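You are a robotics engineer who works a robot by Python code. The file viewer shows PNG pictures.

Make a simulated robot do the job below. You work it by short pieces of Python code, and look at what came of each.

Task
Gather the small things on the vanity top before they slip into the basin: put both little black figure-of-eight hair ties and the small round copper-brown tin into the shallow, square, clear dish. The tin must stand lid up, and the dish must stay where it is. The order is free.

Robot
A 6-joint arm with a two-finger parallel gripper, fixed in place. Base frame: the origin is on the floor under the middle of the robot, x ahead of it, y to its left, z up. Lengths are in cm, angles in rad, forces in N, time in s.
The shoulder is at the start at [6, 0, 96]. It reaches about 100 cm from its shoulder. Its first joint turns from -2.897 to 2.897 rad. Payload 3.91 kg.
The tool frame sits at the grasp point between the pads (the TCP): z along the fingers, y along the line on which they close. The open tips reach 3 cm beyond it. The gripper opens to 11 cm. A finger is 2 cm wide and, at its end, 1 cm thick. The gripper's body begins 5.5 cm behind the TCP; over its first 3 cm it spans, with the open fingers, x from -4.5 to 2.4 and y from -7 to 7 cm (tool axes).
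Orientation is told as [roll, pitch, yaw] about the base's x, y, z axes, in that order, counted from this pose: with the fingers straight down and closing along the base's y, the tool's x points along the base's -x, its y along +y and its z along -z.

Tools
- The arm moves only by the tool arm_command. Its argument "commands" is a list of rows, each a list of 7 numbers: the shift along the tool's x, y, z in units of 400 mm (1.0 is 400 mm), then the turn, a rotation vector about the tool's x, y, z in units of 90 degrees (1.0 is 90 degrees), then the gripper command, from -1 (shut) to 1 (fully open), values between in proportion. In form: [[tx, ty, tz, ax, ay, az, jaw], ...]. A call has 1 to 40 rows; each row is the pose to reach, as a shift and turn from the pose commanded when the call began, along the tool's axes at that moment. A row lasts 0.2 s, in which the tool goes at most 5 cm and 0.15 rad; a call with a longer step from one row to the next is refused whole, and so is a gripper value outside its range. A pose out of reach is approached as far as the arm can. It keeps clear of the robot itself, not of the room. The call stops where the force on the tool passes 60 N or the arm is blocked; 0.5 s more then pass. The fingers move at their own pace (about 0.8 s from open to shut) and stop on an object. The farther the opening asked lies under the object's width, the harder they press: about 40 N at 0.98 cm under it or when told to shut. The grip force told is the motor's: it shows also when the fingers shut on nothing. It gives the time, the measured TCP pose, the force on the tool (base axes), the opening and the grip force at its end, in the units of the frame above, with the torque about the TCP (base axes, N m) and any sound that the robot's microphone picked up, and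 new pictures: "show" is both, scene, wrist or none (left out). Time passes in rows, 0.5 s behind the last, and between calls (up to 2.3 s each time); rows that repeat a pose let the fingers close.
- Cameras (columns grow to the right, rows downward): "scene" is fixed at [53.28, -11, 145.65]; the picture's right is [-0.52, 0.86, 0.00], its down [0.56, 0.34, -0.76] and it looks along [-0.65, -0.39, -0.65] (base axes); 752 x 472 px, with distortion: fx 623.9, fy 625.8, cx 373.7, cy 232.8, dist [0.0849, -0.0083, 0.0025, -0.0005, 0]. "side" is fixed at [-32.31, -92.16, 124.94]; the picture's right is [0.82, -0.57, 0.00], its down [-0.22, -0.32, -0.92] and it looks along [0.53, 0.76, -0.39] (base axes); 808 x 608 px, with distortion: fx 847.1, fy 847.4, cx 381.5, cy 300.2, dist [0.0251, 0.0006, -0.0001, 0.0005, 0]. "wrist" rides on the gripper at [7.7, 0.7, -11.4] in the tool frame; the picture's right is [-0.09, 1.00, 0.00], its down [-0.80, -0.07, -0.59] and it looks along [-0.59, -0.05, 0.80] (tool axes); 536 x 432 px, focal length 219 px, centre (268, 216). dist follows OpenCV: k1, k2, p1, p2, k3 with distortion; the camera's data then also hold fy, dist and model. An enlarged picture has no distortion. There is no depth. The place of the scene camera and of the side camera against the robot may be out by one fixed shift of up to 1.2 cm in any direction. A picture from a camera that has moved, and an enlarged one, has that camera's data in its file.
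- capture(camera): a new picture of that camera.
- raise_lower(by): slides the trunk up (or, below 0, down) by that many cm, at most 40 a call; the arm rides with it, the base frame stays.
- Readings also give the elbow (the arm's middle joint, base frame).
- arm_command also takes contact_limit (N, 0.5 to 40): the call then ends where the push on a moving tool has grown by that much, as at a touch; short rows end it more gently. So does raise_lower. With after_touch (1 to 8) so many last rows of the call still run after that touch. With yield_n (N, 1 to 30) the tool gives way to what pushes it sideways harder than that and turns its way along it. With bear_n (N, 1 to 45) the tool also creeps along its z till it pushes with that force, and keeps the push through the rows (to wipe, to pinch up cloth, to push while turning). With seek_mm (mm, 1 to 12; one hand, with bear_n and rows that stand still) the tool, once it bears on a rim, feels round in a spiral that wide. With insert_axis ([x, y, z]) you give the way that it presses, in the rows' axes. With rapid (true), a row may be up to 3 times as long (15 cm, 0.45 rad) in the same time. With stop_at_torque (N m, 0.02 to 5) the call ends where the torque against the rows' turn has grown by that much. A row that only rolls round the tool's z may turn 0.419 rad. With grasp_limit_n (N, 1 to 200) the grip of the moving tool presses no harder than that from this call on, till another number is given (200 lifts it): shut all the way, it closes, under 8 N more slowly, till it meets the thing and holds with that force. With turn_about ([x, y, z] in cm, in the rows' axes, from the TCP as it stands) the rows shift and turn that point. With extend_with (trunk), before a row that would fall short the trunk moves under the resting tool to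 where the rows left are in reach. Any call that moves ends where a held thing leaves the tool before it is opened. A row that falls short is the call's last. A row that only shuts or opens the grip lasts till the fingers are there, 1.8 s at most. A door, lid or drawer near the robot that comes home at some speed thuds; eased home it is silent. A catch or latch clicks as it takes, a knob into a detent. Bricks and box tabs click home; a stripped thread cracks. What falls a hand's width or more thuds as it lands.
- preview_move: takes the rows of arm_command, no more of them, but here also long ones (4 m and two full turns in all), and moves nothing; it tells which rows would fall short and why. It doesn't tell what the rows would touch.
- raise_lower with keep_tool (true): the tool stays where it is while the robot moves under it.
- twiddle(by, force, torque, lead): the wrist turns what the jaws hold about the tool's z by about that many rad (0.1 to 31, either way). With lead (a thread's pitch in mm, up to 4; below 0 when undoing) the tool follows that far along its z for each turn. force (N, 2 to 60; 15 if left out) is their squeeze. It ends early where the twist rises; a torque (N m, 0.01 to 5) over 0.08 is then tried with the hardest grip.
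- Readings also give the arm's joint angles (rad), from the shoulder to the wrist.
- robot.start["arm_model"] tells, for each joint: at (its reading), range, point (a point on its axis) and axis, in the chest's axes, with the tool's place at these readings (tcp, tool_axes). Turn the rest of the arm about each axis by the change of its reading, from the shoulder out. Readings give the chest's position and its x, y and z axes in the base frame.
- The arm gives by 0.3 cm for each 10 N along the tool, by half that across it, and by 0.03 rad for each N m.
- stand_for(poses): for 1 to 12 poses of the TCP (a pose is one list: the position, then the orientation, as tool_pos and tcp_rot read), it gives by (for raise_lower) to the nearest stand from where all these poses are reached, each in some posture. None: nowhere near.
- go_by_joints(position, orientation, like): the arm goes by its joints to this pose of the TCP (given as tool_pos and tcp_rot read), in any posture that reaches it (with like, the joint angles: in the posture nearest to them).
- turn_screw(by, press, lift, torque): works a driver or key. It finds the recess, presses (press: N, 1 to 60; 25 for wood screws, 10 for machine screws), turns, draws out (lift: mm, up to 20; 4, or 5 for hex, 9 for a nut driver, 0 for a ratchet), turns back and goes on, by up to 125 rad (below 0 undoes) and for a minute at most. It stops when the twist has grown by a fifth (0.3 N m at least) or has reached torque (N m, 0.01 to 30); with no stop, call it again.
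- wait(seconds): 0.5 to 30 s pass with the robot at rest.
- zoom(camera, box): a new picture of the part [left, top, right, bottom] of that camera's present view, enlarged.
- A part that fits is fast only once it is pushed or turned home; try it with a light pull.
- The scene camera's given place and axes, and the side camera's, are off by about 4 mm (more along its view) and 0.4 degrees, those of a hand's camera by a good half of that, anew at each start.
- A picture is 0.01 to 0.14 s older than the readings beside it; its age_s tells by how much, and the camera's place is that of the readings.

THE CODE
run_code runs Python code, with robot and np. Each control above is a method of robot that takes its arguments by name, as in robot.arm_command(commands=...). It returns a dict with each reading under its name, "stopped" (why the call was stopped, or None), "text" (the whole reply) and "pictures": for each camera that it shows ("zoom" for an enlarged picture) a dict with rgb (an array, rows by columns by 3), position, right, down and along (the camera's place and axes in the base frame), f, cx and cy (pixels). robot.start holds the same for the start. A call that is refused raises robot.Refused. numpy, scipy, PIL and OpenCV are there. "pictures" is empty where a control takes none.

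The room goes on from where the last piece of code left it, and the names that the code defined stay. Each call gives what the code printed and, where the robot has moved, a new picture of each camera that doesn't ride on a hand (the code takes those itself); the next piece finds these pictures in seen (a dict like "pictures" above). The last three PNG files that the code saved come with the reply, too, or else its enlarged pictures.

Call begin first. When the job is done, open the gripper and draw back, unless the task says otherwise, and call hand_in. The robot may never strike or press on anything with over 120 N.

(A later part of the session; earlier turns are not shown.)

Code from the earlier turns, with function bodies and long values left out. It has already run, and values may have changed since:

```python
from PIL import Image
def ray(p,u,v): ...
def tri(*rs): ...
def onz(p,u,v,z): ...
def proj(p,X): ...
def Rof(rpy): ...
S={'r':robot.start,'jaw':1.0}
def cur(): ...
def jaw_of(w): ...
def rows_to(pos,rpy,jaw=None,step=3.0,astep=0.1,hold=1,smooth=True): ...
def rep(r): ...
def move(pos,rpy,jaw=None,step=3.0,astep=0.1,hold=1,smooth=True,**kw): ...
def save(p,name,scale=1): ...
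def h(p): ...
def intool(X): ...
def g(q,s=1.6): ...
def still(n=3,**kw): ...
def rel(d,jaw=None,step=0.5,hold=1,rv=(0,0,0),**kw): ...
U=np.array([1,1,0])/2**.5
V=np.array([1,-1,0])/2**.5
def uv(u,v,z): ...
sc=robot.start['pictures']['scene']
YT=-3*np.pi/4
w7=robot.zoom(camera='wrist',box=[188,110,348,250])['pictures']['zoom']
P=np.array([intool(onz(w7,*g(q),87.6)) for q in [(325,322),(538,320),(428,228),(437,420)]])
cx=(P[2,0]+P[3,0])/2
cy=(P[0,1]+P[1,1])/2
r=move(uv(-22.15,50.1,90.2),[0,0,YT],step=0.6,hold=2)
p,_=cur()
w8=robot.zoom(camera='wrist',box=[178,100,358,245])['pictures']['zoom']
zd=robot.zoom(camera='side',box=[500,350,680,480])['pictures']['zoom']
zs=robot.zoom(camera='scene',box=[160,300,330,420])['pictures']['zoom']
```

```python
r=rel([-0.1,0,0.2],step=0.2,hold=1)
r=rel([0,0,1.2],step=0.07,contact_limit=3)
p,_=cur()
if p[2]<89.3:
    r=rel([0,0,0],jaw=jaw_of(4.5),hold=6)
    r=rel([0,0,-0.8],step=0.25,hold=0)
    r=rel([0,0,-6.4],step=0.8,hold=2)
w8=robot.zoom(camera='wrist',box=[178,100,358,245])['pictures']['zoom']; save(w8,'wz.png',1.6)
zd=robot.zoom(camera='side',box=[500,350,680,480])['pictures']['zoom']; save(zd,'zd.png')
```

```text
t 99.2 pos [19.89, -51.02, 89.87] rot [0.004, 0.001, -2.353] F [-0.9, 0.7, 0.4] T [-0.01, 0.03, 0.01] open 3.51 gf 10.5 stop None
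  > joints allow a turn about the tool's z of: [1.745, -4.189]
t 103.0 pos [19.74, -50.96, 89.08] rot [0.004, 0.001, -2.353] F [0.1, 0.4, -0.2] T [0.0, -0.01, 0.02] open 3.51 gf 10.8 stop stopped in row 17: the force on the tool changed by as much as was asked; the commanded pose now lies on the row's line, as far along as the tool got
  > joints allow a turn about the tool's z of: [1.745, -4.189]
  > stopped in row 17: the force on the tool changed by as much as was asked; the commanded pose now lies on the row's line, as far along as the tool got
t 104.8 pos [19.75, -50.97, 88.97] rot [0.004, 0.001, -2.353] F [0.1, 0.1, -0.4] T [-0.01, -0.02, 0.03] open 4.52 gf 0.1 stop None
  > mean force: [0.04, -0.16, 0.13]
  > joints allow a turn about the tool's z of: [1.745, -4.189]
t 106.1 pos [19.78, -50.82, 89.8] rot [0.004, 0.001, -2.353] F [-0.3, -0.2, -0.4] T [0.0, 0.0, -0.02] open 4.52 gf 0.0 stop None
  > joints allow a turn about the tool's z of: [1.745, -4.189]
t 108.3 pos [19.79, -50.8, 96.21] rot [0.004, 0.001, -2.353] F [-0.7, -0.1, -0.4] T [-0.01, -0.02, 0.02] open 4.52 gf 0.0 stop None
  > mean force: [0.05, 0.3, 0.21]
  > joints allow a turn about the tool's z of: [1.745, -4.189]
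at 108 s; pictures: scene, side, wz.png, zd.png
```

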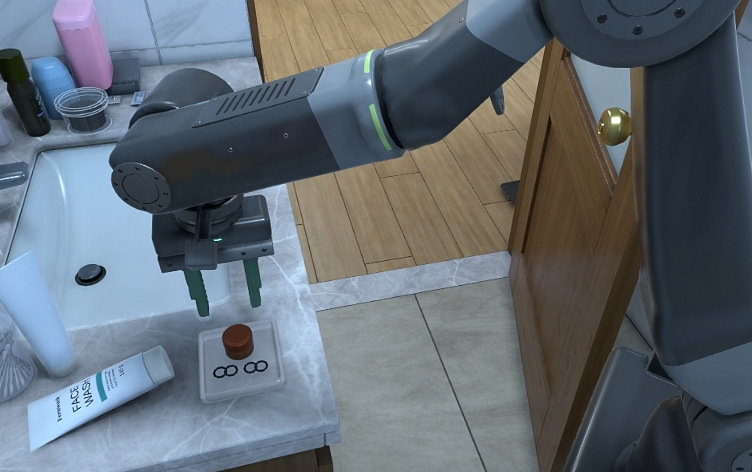

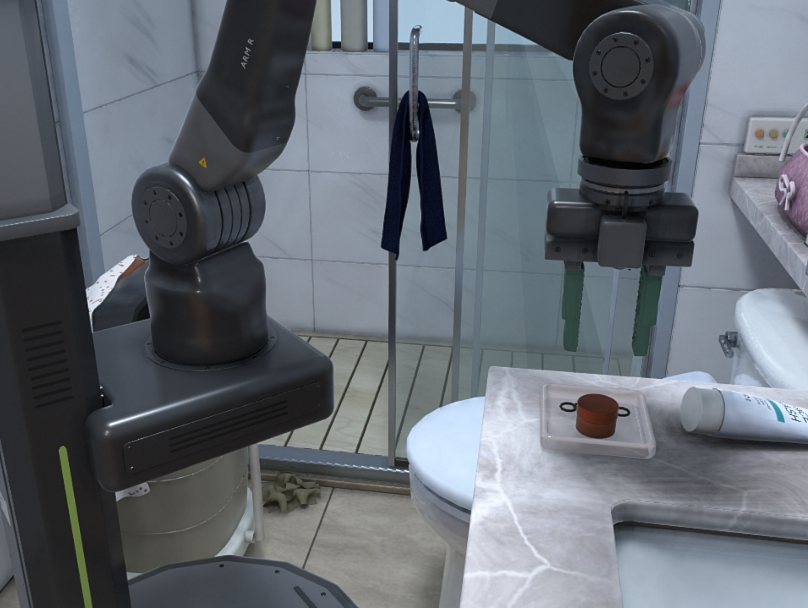

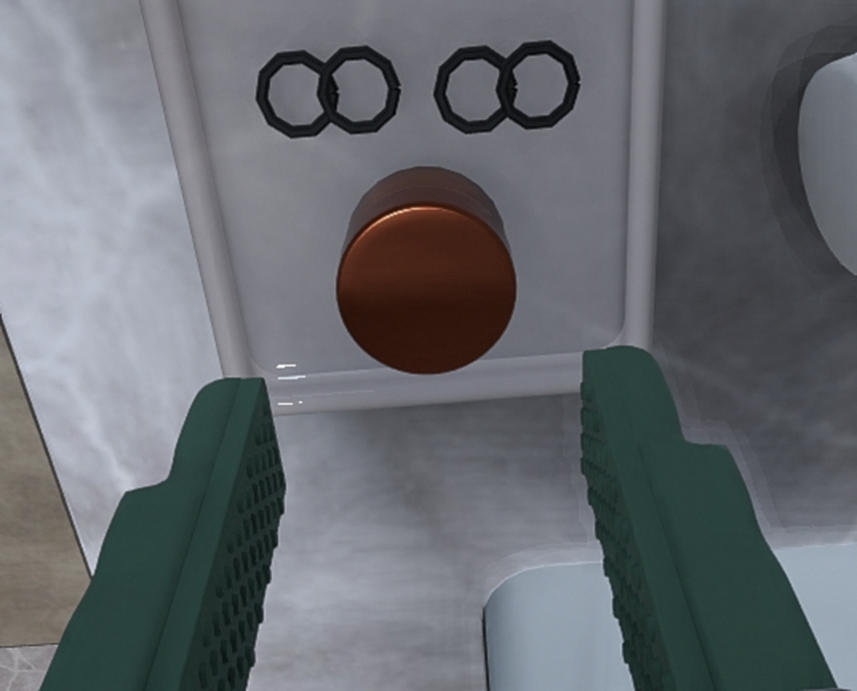

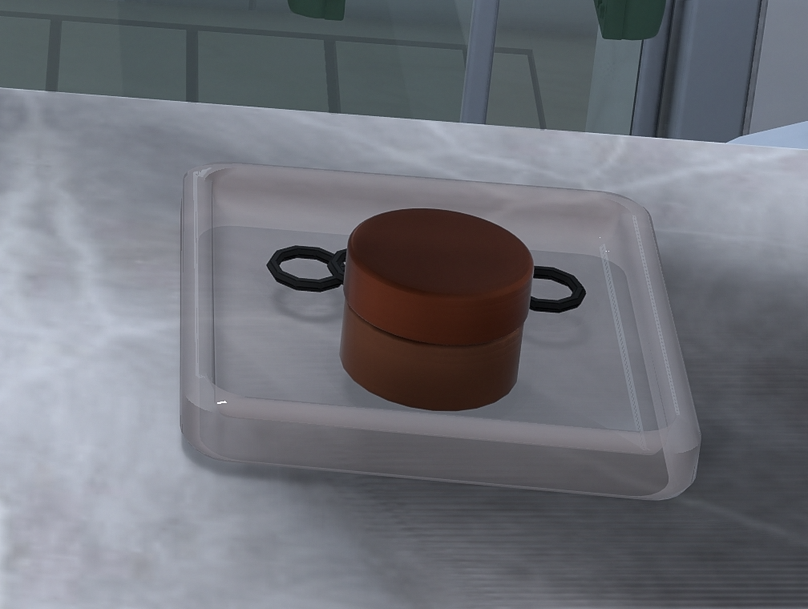

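```python
r=move([17,-48,110],[0,0,-1.6],jaw=1,step=2.5,hold=1,grasp_limit_n=200)
r=move([2,-42,112],[0,0,-0.6],step=2.5,hold=2)
r=robot.wait(seconds=3); S['r']=r; rep(r)
zs=robot.zoom(camera='scene',box=[180,230,360,440])['pictures']['zoom']; save(zs,'zs.png')
zd=robot.zoom(camera='side',box=[460,350,680,560])['pictures']['zoom']; save(zd,'zd.png')
now=robot.capture(camera='scene')['pictures']['scene']['rgb'].astype(int)
Image.fromarray(np.clip(np.abs(now-sc['rgb'].astype(int))*3,0,255).astype('uint8')).save('diff.png')
```

```text
t 110.9 pos [17.03, -48.2, 110.09] rot [-0.005, 0.005, -1.601] F [-0.1, -0.4, -0.2] T [0.0, 0.04, 0.0] open 10.97 gf 0.1 stop None
  > joints allow a turn about the tool's z of: [2.618, -3.316]
t 114.3 pos [1.75, -41.96, 111.94] rot [0.002, -0.008, -0.596] F [-0.3, -0.9, 1.1] T [0.02, 0.01, 0.03] open 10.97 gf 0.1 stop None
  > mean force: [0.21, -0.25, -0.11]
  > joints allow a turn about the tool's z of: [3.84, -2.094]
t 117.3 pos [1.76, -41.96, 111.93] rot [0.002, -0.008, -0.597] F [0.0, 0.0, 0.3] T [0.0, 0.02, 0.0] open 10.97 gf 0.1 stop None
  > mean force: [0.26, -0.11, -0.01]
at 117 s; pictures: scene, side, zs.png, zd.png, diff.png
```

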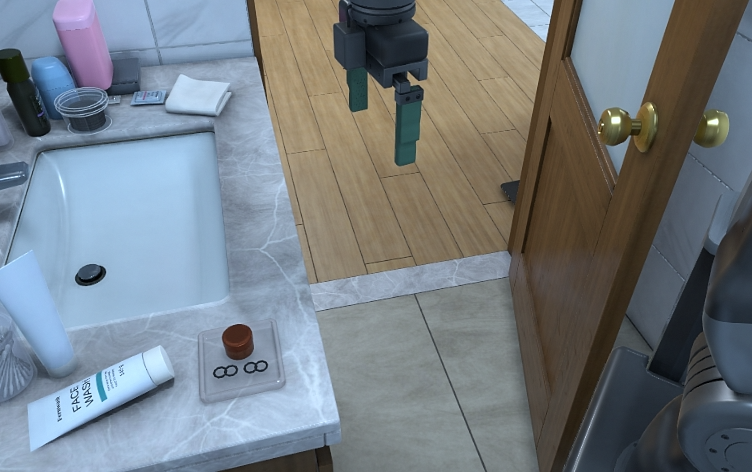

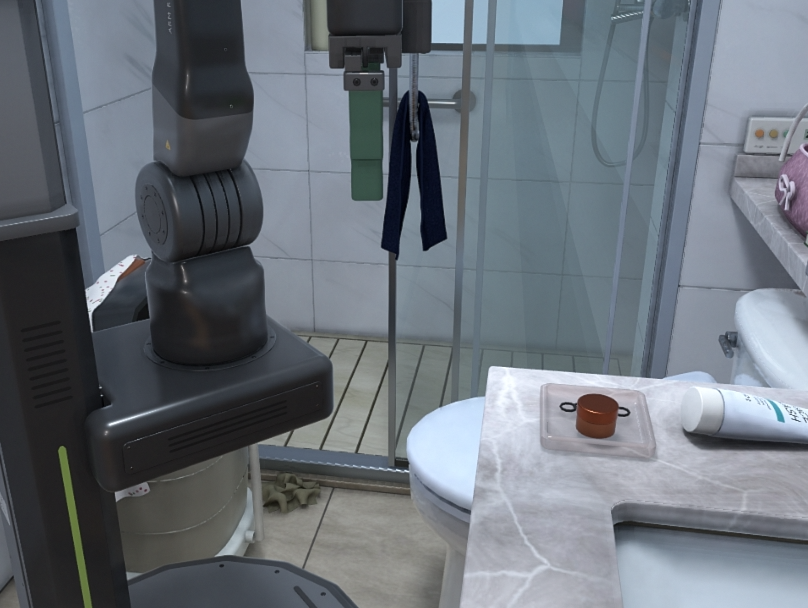

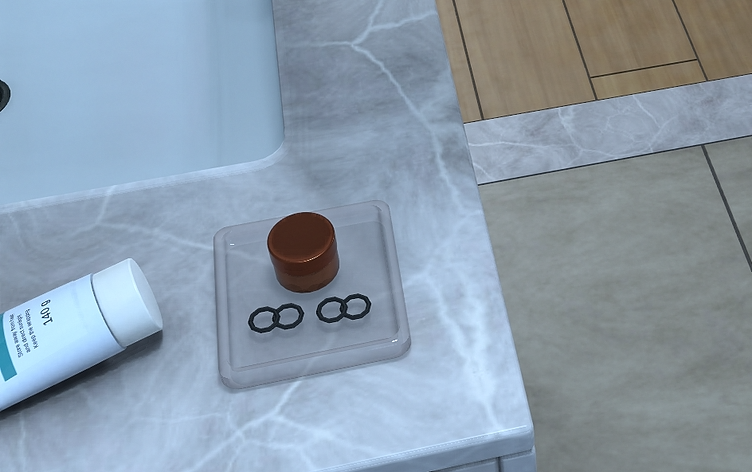

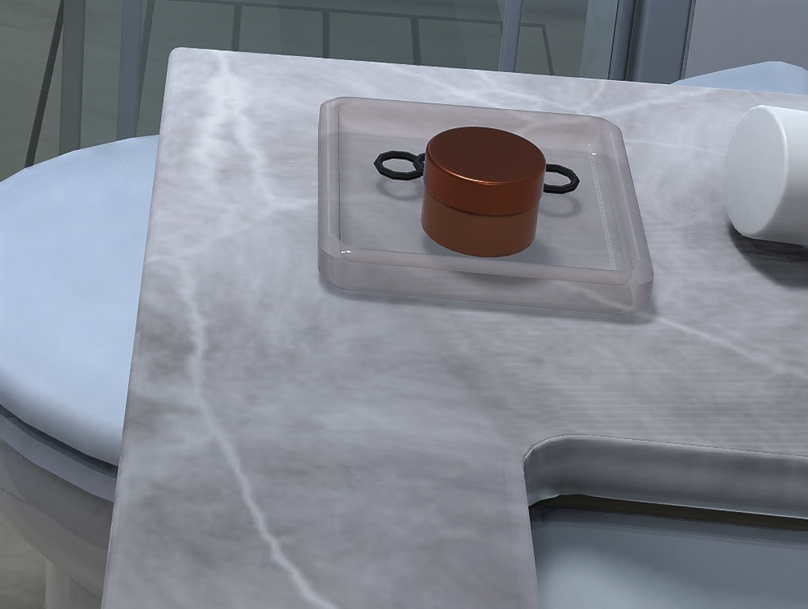

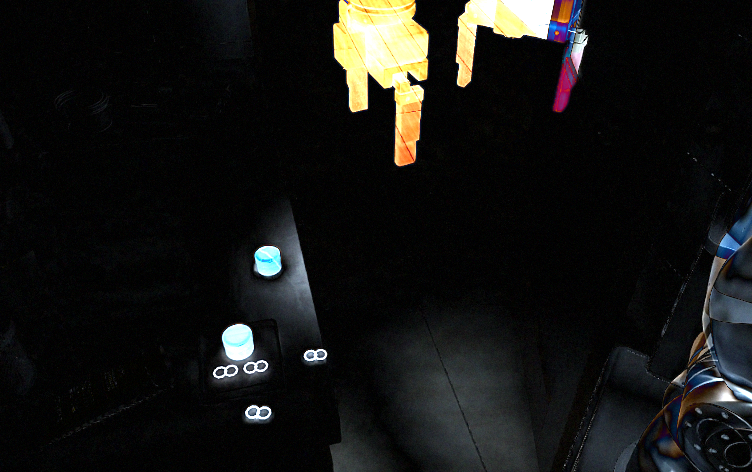

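Request:
hand_in()

```text
Handed in.
```

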